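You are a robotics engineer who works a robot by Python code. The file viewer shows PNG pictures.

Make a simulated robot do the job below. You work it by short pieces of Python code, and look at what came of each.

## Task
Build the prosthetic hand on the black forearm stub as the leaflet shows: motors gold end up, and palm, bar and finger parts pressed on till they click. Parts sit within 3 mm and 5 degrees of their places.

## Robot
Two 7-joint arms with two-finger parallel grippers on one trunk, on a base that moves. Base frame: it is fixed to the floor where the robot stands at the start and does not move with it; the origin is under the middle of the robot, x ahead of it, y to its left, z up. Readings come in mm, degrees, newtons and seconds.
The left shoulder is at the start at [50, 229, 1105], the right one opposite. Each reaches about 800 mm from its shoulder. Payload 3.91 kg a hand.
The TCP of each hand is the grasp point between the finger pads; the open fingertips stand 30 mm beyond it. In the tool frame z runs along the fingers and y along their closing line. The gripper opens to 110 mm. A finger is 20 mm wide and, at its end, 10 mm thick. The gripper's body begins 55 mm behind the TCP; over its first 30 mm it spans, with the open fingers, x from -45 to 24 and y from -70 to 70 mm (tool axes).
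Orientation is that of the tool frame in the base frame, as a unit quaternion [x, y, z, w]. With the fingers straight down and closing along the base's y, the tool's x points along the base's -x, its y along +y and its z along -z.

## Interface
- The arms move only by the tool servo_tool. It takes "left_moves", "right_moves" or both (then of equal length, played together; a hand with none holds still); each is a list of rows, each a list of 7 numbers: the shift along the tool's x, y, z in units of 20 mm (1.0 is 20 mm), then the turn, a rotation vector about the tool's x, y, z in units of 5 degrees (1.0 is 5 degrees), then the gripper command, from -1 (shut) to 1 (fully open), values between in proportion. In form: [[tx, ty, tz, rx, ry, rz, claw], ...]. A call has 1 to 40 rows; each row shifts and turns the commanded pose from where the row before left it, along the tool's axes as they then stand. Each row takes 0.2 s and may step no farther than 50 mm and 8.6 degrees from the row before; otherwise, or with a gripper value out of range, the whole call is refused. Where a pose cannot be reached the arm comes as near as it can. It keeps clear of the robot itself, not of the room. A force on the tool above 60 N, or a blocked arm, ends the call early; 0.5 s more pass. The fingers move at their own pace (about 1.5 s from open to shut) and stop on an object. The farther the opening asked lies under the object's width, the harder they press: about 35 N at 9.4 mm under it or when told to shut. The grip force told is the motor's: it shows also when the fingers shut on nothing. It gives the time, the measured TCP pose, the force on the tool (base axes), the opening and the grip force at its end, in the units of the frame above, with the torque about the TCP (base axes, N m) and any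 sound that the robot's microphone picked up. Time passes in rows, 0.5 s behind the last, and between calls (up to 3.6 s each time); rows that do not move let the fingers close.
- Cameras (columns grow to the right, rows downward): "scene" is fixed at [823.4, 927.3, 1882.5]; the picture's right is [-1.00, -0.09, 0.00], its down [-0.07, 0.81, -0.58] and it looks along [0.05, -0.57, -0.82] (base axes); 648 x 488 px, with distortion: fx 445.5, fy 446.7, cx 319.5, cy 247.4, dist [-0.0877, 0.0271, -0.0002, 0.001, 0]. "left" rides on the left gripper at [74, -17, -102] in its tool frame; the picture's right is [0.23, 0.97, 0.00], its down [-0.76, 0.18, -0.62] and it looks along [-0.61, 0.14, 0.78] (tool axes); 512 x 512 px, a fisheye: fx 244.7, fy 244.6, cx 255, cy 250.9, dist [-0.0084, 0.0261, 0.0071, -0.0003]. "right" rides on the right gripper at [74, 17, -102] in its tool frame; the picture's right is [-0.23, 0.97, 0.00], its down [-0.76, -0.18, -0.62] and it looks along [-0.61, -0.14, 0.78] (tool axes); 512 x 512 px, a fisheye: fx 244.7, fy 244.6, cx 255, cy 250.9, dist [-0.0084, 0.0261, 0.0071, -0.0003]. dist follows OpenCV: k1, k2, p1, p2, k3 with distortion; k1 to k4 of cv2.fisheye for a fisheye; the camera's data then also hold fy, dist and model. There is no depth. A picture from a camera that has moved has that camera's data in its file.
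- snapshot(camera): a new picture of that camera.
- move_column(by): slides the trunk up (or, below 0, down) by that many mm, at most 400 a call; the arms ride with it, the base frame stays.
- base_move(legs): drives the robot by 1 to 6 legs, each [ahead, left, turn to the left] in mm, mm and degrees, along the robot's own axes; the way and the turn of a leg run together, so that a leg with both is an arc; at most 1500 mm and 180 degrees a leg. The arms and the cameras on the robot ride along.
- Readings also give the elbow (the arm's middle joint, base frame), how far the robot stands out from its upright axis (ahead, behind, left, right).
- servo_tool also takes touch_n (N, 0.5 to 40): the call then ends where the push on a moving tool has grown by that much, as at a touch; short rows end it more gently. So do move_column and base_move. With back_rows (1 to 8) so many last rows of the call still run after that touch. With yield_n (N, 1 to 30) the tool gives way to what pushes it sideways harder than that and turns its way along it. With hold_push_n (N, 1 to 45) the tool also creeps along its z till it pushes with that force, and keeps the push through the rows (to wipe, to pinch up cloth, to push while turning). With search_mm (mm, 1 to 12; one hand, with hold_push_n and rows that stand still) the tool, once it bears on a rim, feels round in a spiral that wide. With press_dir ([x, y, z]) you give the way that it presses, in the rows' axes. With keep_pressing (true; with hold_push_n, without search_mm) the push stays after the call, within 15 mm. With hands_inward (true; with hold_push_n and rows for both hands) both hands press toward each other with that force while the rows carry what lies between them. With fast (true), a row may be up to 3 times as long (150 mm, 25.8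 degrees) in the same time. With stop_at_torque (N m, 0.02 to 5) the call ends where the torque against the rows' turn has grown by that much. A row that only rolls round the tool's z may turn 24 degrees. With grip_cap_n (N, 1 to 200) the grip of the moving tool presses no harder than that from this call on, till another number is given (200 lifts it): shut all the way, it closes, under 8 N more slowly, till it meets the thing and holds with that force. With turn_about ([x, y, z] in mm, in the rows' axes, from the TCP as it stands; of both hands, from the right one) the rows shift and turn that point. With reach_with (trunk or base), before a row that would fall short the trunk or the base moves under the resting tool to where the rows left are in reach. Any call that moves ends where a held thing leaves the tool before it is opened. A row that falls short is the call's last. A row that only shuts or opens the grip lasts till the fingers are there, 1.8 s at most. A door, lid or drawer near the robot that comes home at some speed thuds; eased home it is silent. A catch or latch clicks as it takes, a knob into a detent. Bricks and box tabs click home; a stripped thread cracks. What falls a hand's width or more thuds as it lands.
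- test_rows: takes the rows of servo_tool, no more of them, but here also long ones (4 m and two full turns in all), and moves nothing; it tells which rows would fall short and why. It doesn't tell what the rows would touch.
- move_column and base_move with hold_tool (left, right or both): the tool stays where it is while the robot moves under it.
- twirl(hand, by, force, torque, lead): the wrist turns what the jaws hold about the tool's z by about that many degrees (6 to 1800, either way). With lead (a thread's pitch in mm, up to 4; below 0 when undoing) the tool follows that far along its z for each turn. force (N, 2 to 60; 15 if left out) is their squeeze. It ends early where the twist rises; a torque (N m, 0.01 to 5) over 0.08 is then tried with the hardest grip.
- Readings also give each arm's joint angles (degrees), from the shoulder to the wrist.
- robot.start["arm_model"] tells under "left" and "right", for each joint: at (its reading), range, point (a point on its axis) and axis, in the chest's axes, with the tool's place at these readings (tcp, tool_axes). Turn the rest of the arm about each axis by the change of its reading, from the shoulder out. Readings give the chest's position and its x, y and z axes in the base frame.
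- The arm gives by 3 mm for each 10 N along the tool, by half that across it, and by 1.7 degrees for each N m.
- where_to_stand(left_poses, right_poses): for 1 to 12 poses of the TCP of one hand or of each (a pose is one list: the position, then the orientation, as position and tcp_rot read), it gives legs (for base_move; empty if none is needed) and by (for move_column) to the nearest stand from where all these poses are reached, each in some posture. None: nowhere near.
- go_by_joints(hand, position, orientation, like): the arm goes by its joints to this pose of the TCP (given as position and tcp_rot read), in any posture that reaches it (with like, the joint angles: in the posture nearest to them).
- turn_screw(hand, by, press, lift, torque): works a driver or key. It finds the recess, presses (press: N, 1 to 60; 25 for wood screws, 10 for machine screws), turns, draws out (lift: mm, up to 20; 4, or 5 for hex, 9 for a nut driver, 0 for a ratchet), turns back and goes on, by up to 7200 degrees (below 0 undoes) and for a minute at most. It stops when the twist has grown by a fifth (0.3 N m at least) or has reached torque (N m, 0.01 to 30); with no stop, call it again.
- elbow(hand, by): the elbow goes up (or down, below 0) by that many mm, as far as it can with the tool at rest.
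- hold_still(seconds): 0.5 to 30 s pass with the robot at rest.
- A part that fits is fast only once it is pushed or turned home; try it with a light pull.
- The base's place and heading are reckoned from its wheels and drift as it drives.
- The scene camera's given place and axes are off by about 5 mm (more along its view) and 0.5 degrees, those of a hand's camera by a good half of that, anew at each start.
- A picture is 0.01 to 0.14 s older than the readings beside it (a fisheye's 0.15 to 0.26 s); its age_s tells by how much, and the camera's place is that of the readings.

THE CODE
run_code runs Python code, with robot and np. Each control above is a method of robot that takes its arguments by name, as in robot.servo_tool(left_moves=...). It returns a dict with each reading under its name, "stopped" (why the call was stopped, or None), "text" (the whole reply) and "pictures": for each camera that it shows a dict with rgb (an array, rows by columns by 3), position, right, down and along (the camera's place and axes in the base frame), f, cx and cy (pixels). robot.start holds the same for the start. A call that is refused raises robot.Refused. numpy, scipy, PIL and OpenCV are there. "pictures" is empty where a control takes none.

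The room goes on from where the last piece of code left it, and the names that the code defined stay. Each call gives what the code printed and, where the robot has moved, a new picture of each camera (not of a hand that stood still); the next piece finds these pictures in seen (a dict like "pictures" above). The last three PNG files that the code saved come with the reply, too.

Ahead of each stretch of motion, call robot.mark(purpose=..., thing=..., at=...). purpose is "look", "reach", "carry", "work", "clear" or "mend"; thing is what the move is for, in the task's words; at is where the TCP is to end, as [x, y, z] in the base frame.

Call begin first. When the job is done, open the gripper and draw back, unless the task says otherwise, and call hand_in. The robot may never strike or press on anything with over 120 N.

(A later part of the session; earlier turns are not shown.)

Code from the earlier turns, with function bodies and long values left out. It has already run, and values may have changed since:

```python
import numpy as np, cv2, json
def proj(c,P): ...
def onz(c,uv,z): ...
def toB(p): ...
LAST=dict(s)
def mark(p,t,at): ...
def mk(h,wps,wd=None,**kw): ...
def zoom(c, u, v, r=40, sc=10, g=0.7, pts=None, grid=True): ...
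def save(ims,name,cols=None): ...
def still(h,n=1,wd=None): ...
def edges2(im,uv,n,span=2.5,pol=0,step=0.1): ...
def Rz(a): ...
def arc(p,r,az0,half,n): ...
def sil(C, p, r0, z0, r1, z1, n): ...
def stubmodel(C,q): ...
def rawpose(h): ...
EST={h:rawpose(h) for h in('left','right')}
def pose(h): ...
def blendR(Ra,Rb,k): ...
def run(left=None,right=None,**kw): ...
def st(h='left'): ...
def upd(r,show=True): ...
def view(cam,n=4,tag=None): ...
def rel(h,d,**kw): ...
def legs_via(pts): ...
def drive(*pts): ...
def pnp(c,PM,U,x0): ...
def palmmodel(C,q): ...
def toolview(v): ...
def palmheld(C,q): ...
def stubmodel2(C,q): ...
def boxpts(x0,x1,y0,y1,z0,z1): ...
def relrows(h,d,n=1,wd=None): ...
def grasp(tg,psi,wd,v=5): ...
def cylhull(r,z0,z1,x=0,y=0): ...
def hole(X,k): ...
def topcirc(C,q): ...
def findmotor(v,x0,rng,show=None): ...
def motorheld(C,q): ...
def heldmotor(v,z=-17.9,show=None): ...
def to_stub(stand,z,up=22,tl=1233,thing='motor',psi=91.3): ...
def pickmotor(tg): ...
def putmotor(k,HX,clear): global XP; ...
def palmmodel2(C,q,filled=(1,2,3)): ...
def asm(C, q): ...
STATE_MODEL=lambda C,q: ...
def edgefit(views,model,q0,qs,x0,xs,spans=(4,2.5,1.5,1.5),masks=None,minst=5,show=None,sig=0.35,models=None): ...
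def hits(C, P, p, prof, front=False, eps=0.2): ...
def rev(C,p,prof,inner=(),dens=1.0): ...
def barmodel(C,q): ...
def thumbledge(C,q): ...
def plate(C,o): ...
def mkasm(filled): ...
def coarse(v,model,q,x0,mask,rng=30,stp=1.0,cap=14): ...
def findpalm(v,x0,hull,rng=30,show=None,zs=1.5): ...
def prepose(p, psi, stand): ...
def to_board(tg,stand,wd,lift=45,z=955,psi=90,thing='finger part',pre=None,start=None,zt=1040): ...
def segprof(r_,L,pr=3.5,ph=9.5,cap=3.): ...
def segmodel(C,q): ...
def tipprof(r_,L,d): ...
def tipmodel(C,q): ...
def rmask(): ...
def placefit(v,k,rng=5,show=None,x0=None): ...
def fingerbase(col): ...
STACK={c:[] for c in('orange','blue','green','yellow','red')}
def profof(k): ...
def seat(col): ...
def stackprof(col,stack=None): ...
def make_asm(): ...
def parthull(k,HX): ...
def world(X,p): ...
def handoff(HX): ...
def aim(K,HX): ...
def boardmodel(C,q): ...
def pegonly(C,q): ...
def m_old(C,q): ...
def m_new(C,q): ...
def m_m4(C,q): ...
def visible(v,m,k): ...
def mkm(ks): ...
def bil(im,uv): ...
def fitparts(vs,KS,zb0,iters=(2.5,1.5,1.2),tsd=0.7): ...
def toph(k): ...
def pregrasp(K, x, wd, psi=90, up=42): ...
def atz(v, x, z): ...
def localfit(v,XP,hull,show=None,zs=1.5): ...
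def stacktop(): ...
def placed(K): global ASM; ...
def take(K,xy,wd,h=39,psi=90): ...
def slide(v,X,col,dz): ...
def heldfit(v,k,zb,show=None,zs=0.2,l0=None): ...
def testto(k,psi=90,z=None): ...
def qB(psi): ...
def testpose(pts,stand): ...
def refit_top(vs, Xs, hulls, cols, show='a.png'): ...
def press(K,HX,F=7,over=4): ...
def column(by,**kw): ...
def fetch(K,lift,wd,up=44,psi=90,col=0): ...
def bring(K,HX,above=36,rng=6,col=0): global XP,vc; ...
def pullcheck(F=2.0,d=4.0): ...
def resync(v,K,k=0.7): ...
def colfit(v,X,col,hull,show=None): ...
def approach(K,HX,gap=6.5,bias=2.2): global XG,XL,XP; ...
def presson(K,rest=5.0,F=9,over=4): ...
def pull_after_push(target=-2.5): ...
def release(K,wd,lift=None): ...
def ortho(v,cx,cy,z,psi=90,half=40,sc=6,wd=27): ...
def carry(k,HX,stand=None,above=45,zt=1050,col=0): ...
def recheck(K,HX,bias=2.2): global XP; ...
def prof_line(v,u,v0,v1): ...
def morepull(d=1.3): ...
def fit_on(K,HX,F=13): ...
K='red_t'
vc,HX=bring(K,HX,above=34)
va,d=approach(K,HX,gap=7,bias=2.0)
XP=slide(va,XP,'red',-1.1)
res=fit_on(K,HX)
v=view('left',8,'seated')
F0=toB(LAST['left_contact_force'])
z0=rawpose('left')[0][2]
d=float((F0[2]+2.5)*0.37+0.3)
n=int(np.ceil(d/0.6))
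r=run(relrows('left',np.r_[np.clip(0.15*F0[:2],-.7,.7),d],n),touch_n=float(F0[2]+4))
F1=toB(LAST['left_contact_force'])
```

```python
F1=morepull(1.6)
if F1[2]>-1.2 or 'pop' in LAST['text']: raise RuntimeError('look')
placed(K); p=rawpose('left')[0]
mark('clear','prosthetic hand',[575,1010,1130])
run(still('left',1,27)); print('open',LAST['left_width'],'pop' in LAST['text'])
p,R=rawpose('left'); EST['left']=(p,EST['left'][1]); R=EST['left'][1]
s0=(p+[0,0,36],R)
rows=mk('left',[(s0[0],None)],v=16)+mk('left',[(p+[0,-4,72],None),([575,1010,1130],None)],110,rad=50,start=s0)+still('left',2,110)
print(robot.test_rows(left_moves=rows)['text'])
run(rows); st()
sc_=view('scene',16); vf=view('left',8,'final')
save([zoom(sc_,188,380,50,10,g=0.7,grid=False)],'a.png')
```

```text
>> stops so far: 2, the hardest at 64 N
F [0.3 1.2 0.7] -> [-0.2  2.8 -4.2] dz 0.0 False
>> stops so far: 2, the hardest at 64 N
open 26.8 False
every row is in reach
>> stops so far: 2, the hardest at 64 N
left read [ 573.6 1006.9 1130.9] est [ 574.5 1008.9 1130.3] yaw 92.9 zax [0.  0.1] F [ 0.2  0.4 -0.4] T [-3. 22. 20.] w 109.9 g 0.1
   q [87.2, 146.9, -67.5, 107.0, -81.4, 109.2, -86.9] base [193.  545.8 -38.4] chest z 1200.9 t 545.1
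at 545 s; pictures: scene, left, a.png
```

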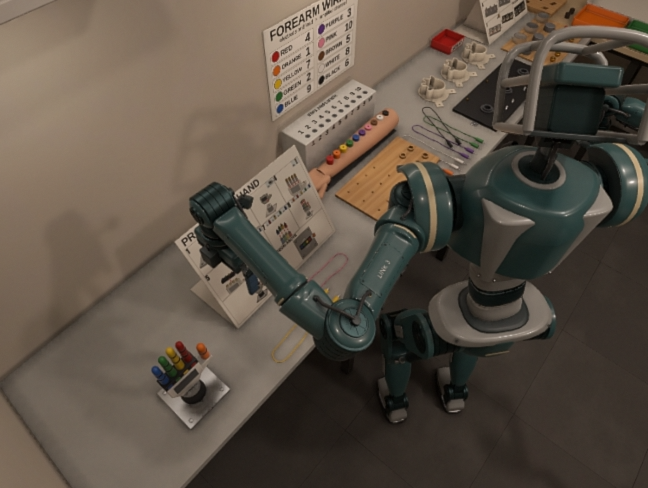

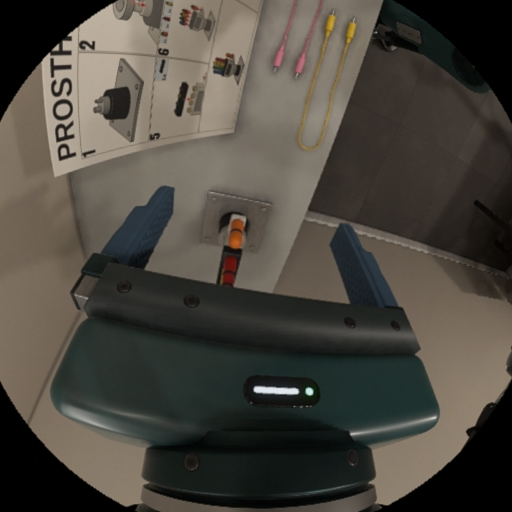

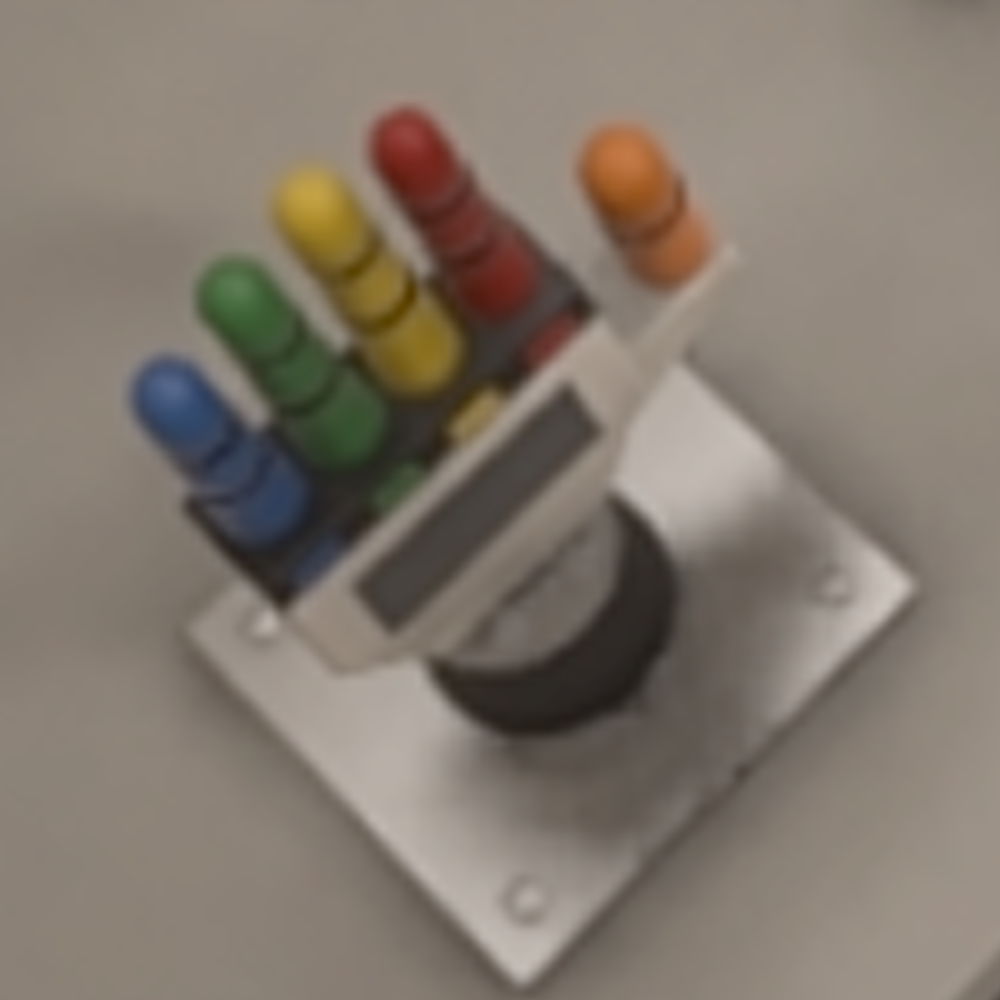

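```python
s0=robot.start['pictures']['scene']['rgb']
save([s0,sc_['rgb'].astype(np.uint8),np.clip(np.abs(s0.astype(float)*np.median(sc_['rgb'])/np.median(s0)-sc_['rgb'])*3,0,255).astype(np.uint8)],'a.png',2)
# finger tips against the model, in the scene picture (rigid fit, then each finger by itself)
import copy
def scpts(X,col):
    C=Rz(X[3]).T@(sc_['position']-X[:3]); b,pr,inn=stackprof(col); P,N,V=rev(C,b,pr,inn)
    return P[V]@Rz(X[3]).T+X[:3],N[V]@Rz(X[3]).T
im=sc_['rgb'].astype(np.float32)
def resid(cols,off,zmin=0):
    out=[]
    for c_ in cols:
        P,N=scpts(XP,c_); top=P[:,2]>P[:,2].max()-zmin if zmin else np.ones(len(P),bool); P,N=P[top],N[top]
        uv=proj(sc_,P)+off; n=proj(sc_,P+0.3*N)-proj(sc_,P); n/=np.linalg.norm(n,axis=1)[:,None]
        e,s_=edges2(im,uv,n,1.5); ok=s_>3; out.append((uv[ok],n[ok],((e-uv)*n).sum(1)[ok]))
    return [np.concatenate(x) for x in zip(*out)]
off=np.array([6.,-13.5])
for it in range(5):
    uv,n,r_=resid(list(STACK),off,24); off+=np.linalg.lstsq(np.c_[n,np.ones(len(n))],r_,rcond=None)[0][:2]
mmpx=np.linalg.norm(sc_['position']-XP[:3])/446
print('offset px',off,'mm/px',round(mmpx,2))
for c_ in STACK:
    uv1,n,r_=resid([c_],off,24); d=np.linalg.lstsq(np.c_[n,np.ones(len(n))],r_,rcond=None)[0][:2]; print(c_,[k for k,_ in STACK[c_]],'tip off mm',np.round(d*mmpx,1))
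save([zoom(sc_,183,368,36,12,g=0.7,pts=resid(list(STACK),off)[0]),zoom(vf,225,70,30,14,g=0.8)],'b.png')
```

```text
offset px [  5.6 -13.5] mm/px 2.32
orange ['orange_p', 'orange_t'] tip off mm [-0.1  2.9]
blue ['blue_p', 'blue_m', 'blue_t'] tip off mm [-0.1 -1.4]
green ['green_p', 'green_m', 'green_t'] tip off mm [-0.5 -1.4]
yellow ['yellow_p', 'yellow_m', 'yellow_t'] tip off mm [0.3 0.5]
red ['red_p', 'red_m', 'red_t'] tip off mm [0.1 1.4]
at 545 s; pictures: a.png, b.png
```

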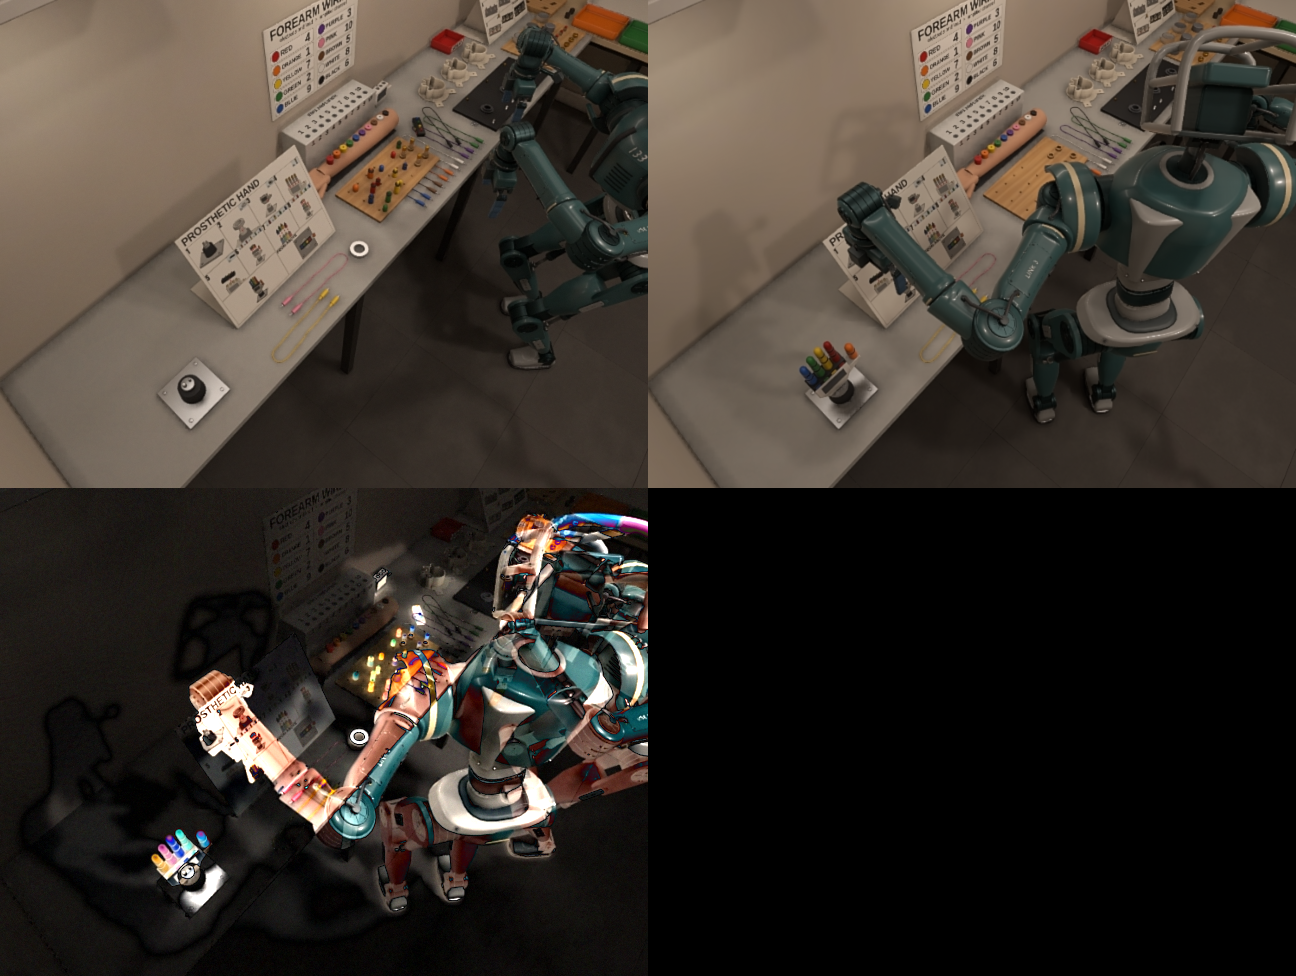

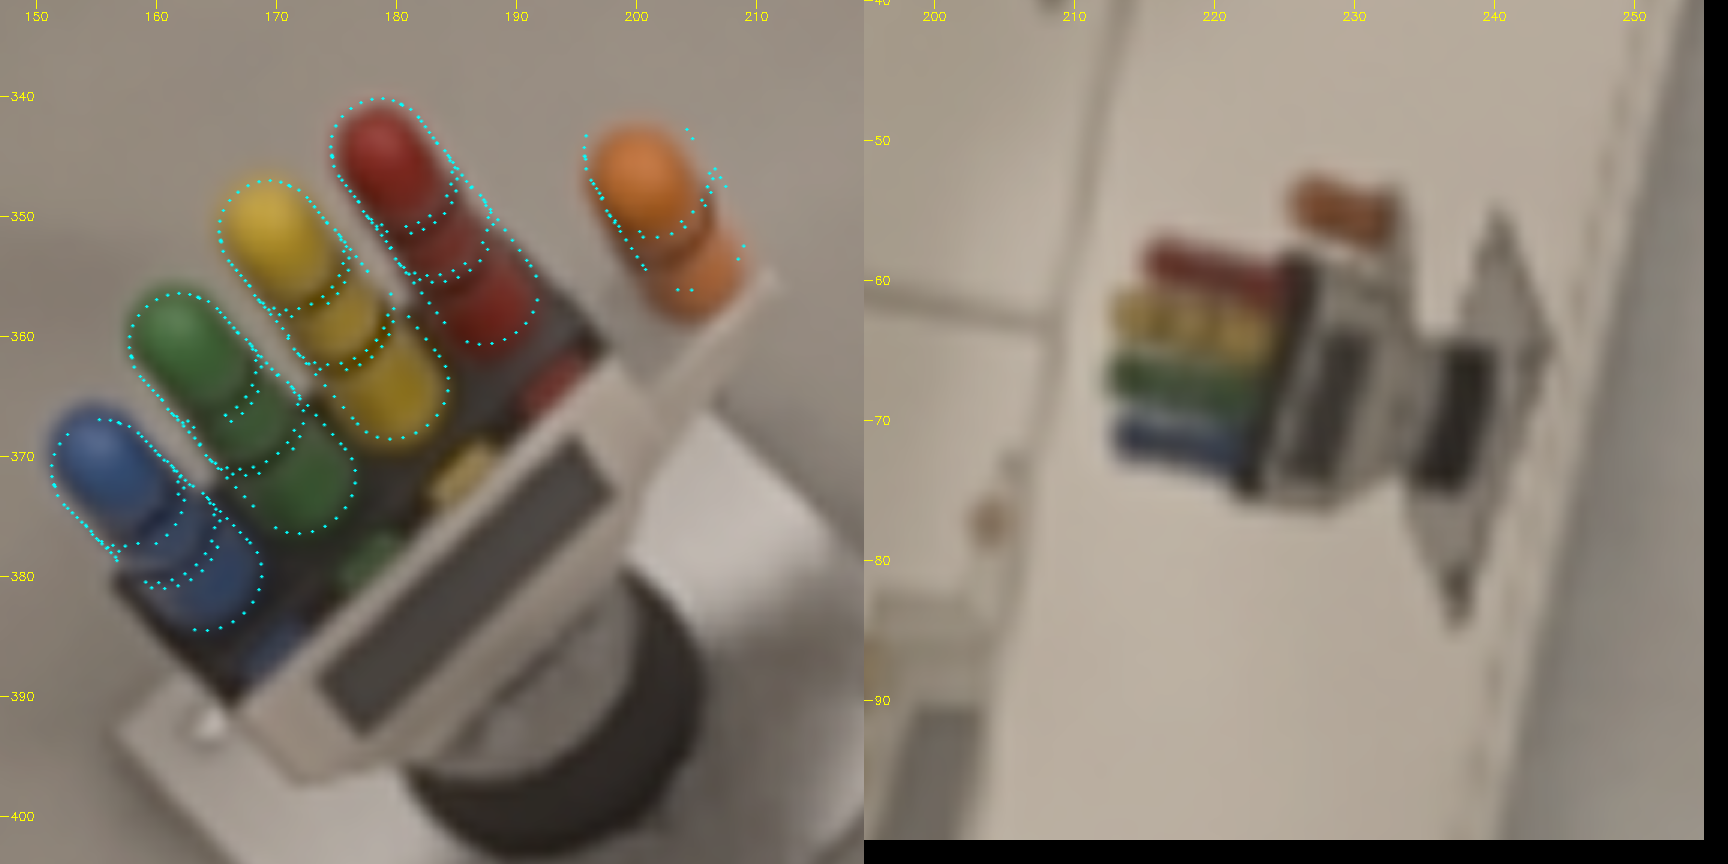

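```python
def res2(X,cols,off,zmin=0,sp=1.5):
    out=[]
    for c_ in cols:
        P,N=scpts(X,c_); top=P[:,2]>P[:,2].max()-zmin if zmin else np.ones(len(P),bool); P,N=P[top],N[top]
        uv=proj(sc_,P)+off; n=proj(sc_,P+0.3*N)-proj(sc_,P); n/=np.linalg.norm(n,axis=1)[:,None]
        P2=(P-X[:3])@Rz(1).T+X[:3]; dy=((proj(sc_,P2)-proj(sc_,P))*n).sum(1)
        e,s_=edges2(im,uv,n,sp); ok=s_>3; out.append((uv[ok],n[ok],((e-uv)*n).sum(1)[ok],dy[ok]))
    return [np.concatenate(x) for x in zip(*out)]
X=XP.copy(); off=np.array([5.6,-13.5])
for it in range(10):
    uv,n,r_,dy=res2(X,list(STACK),off,24,2.0 if it<5 else 1.5); s=np.linalg.lstsq(np.c_[n,dy,np.ones(len(n))],r_,rcond=None)[0]; off+=s[:2]; X[3]+=s[2]
print('heading drift',round(X[3]-XP[3],1),off)
for c_ in STACK:
    uv1,n,r_,dy=res2(X,[c_],off,24); d=np.linalg.lstsq(np.c_[n,np.ones(len(n))],r_,rcond=None)[0][:2]; print(c_,'tip off mm',np.round(d*mmpx,1))
save([zoom(sc_,183,368,36,12,g=0.7,pts=res2(X,list(STACK),off)[0])],'b.png')
```

```text
heading drift -3.4 [  5.3 -13.6]
orange tip off mm [-1.5  2.4]
blue tip off mm [ 0.6 -0.8]
green tip off mm [ 0.3 -0.8]
yellow tip off mm [0.5 0.6]
red tip off mm [-0.6  0.6]
at 545 s; pictures: b.png
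```

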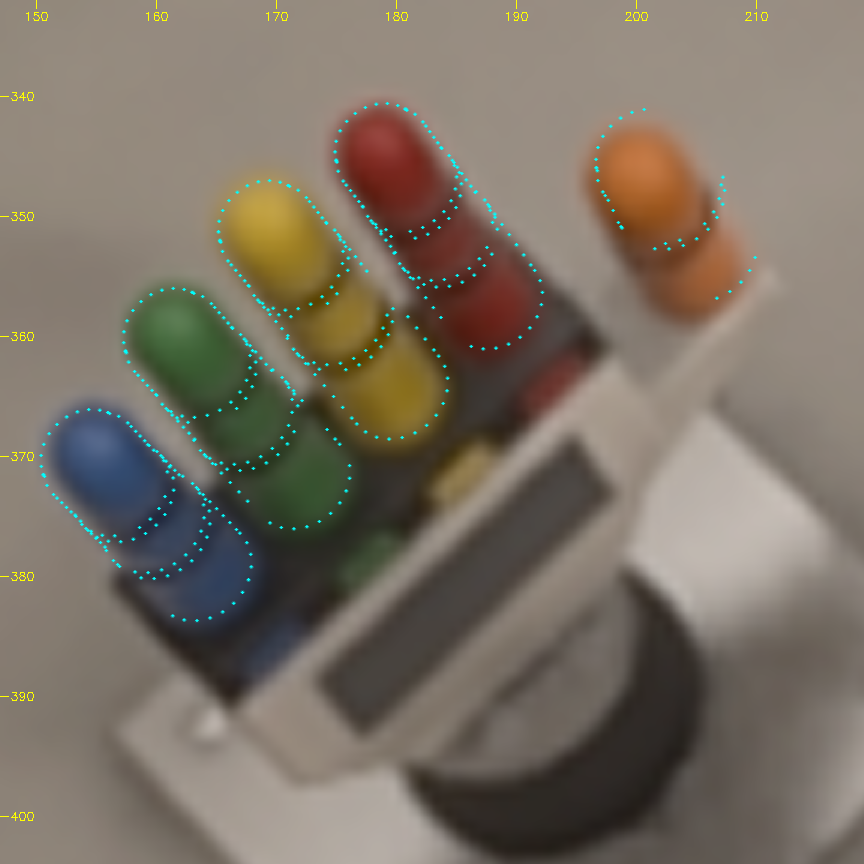

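```python
X=XP.copy(); X[3]-=2.5
c0=XP[:3]+[0,0,80]; X[:2]+=(onz(sc_,proj(sc_,c0)+off,c0[2])-c0)[:2]
for it in range(12):
    A=[];b_=[]
    for c_ in STACK:
        P,N=scpts(X,c_); top=P[:,2]>P[:,2].max()-24; P,N=P[top],N[top]; uv=proj(sc_,P); n=proj(sc_,P+0.3*N)-uv; n/=np.linalg.norm(n,axis=1)[:,None]
        e,s_=edges2(im,uv,n,2.0 if it<6 else 1.5); ok=s_>3
        J=[((proj(sc_,Q)-uv)*n).sum(1) for Q in(P+[1,0,0],P+[0,1,0],(P-X[:3])@Rz(1).T+X[:3])]
        A.append(np.c_[np.array(J).T,np.ones(len(P))][ok]); b_.append(((e-uv)*n).sum(1)[ok])
    s=np.linalg.lstsq(np.vstack(A),np.concatenate(b_),rcond=None)[0]; X[[0,1,3]]+=s[:3]
print('drift',X-XP)
for c_ in STACK:
    uv1,n,r_,dy=res2(X,[c_],np.zeros(2),24); d=np.linalg.lstsq(np.c_[n,np.ones(len(n))],r_,rcond=None)[0][:2]; print(c_,'tip off mm',np.round(d*mmpx,1))
ASM=make_asm(); STACK['red'].pop(); ASM=make_asm()
Xh=findpalm(vc,XP,parthull(K,HX),3); Y=colfit(vc,Xh,'orange',parthull(K,HX)); print('thumb column off its place (hand camera)',np.round((Y-Xh)[:2],2)); placed(K)
```

```text
drift [ 14.7 -25.5   0.   -4.1   0.    0. ]
orange tip off mm [-0.1  0.6]
blue tip off mm [ 0.4 -0.2]
green tip off mm [-0.1 -0.7]
yellow tip off mm [0.3 0.3]
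red tip off mm [-0.3  0.2]
palm [566.51, 1210.93, 939.99, 2.6, 0.02, 0.14] (5.6, 0) [317] [0.3] [0.78] [0.06, 0.12, 0.46, 0.08]
column [566.65, 1211.06, 939.99] [71] [0.31] [0.79] [0.07, 0.09]
thumb column off its place (hand camera) [0.1 0.1]
at 545 s; pictures: none, as the robot has not moved
```

Request:
hand_in()

```text
Handed in.
```

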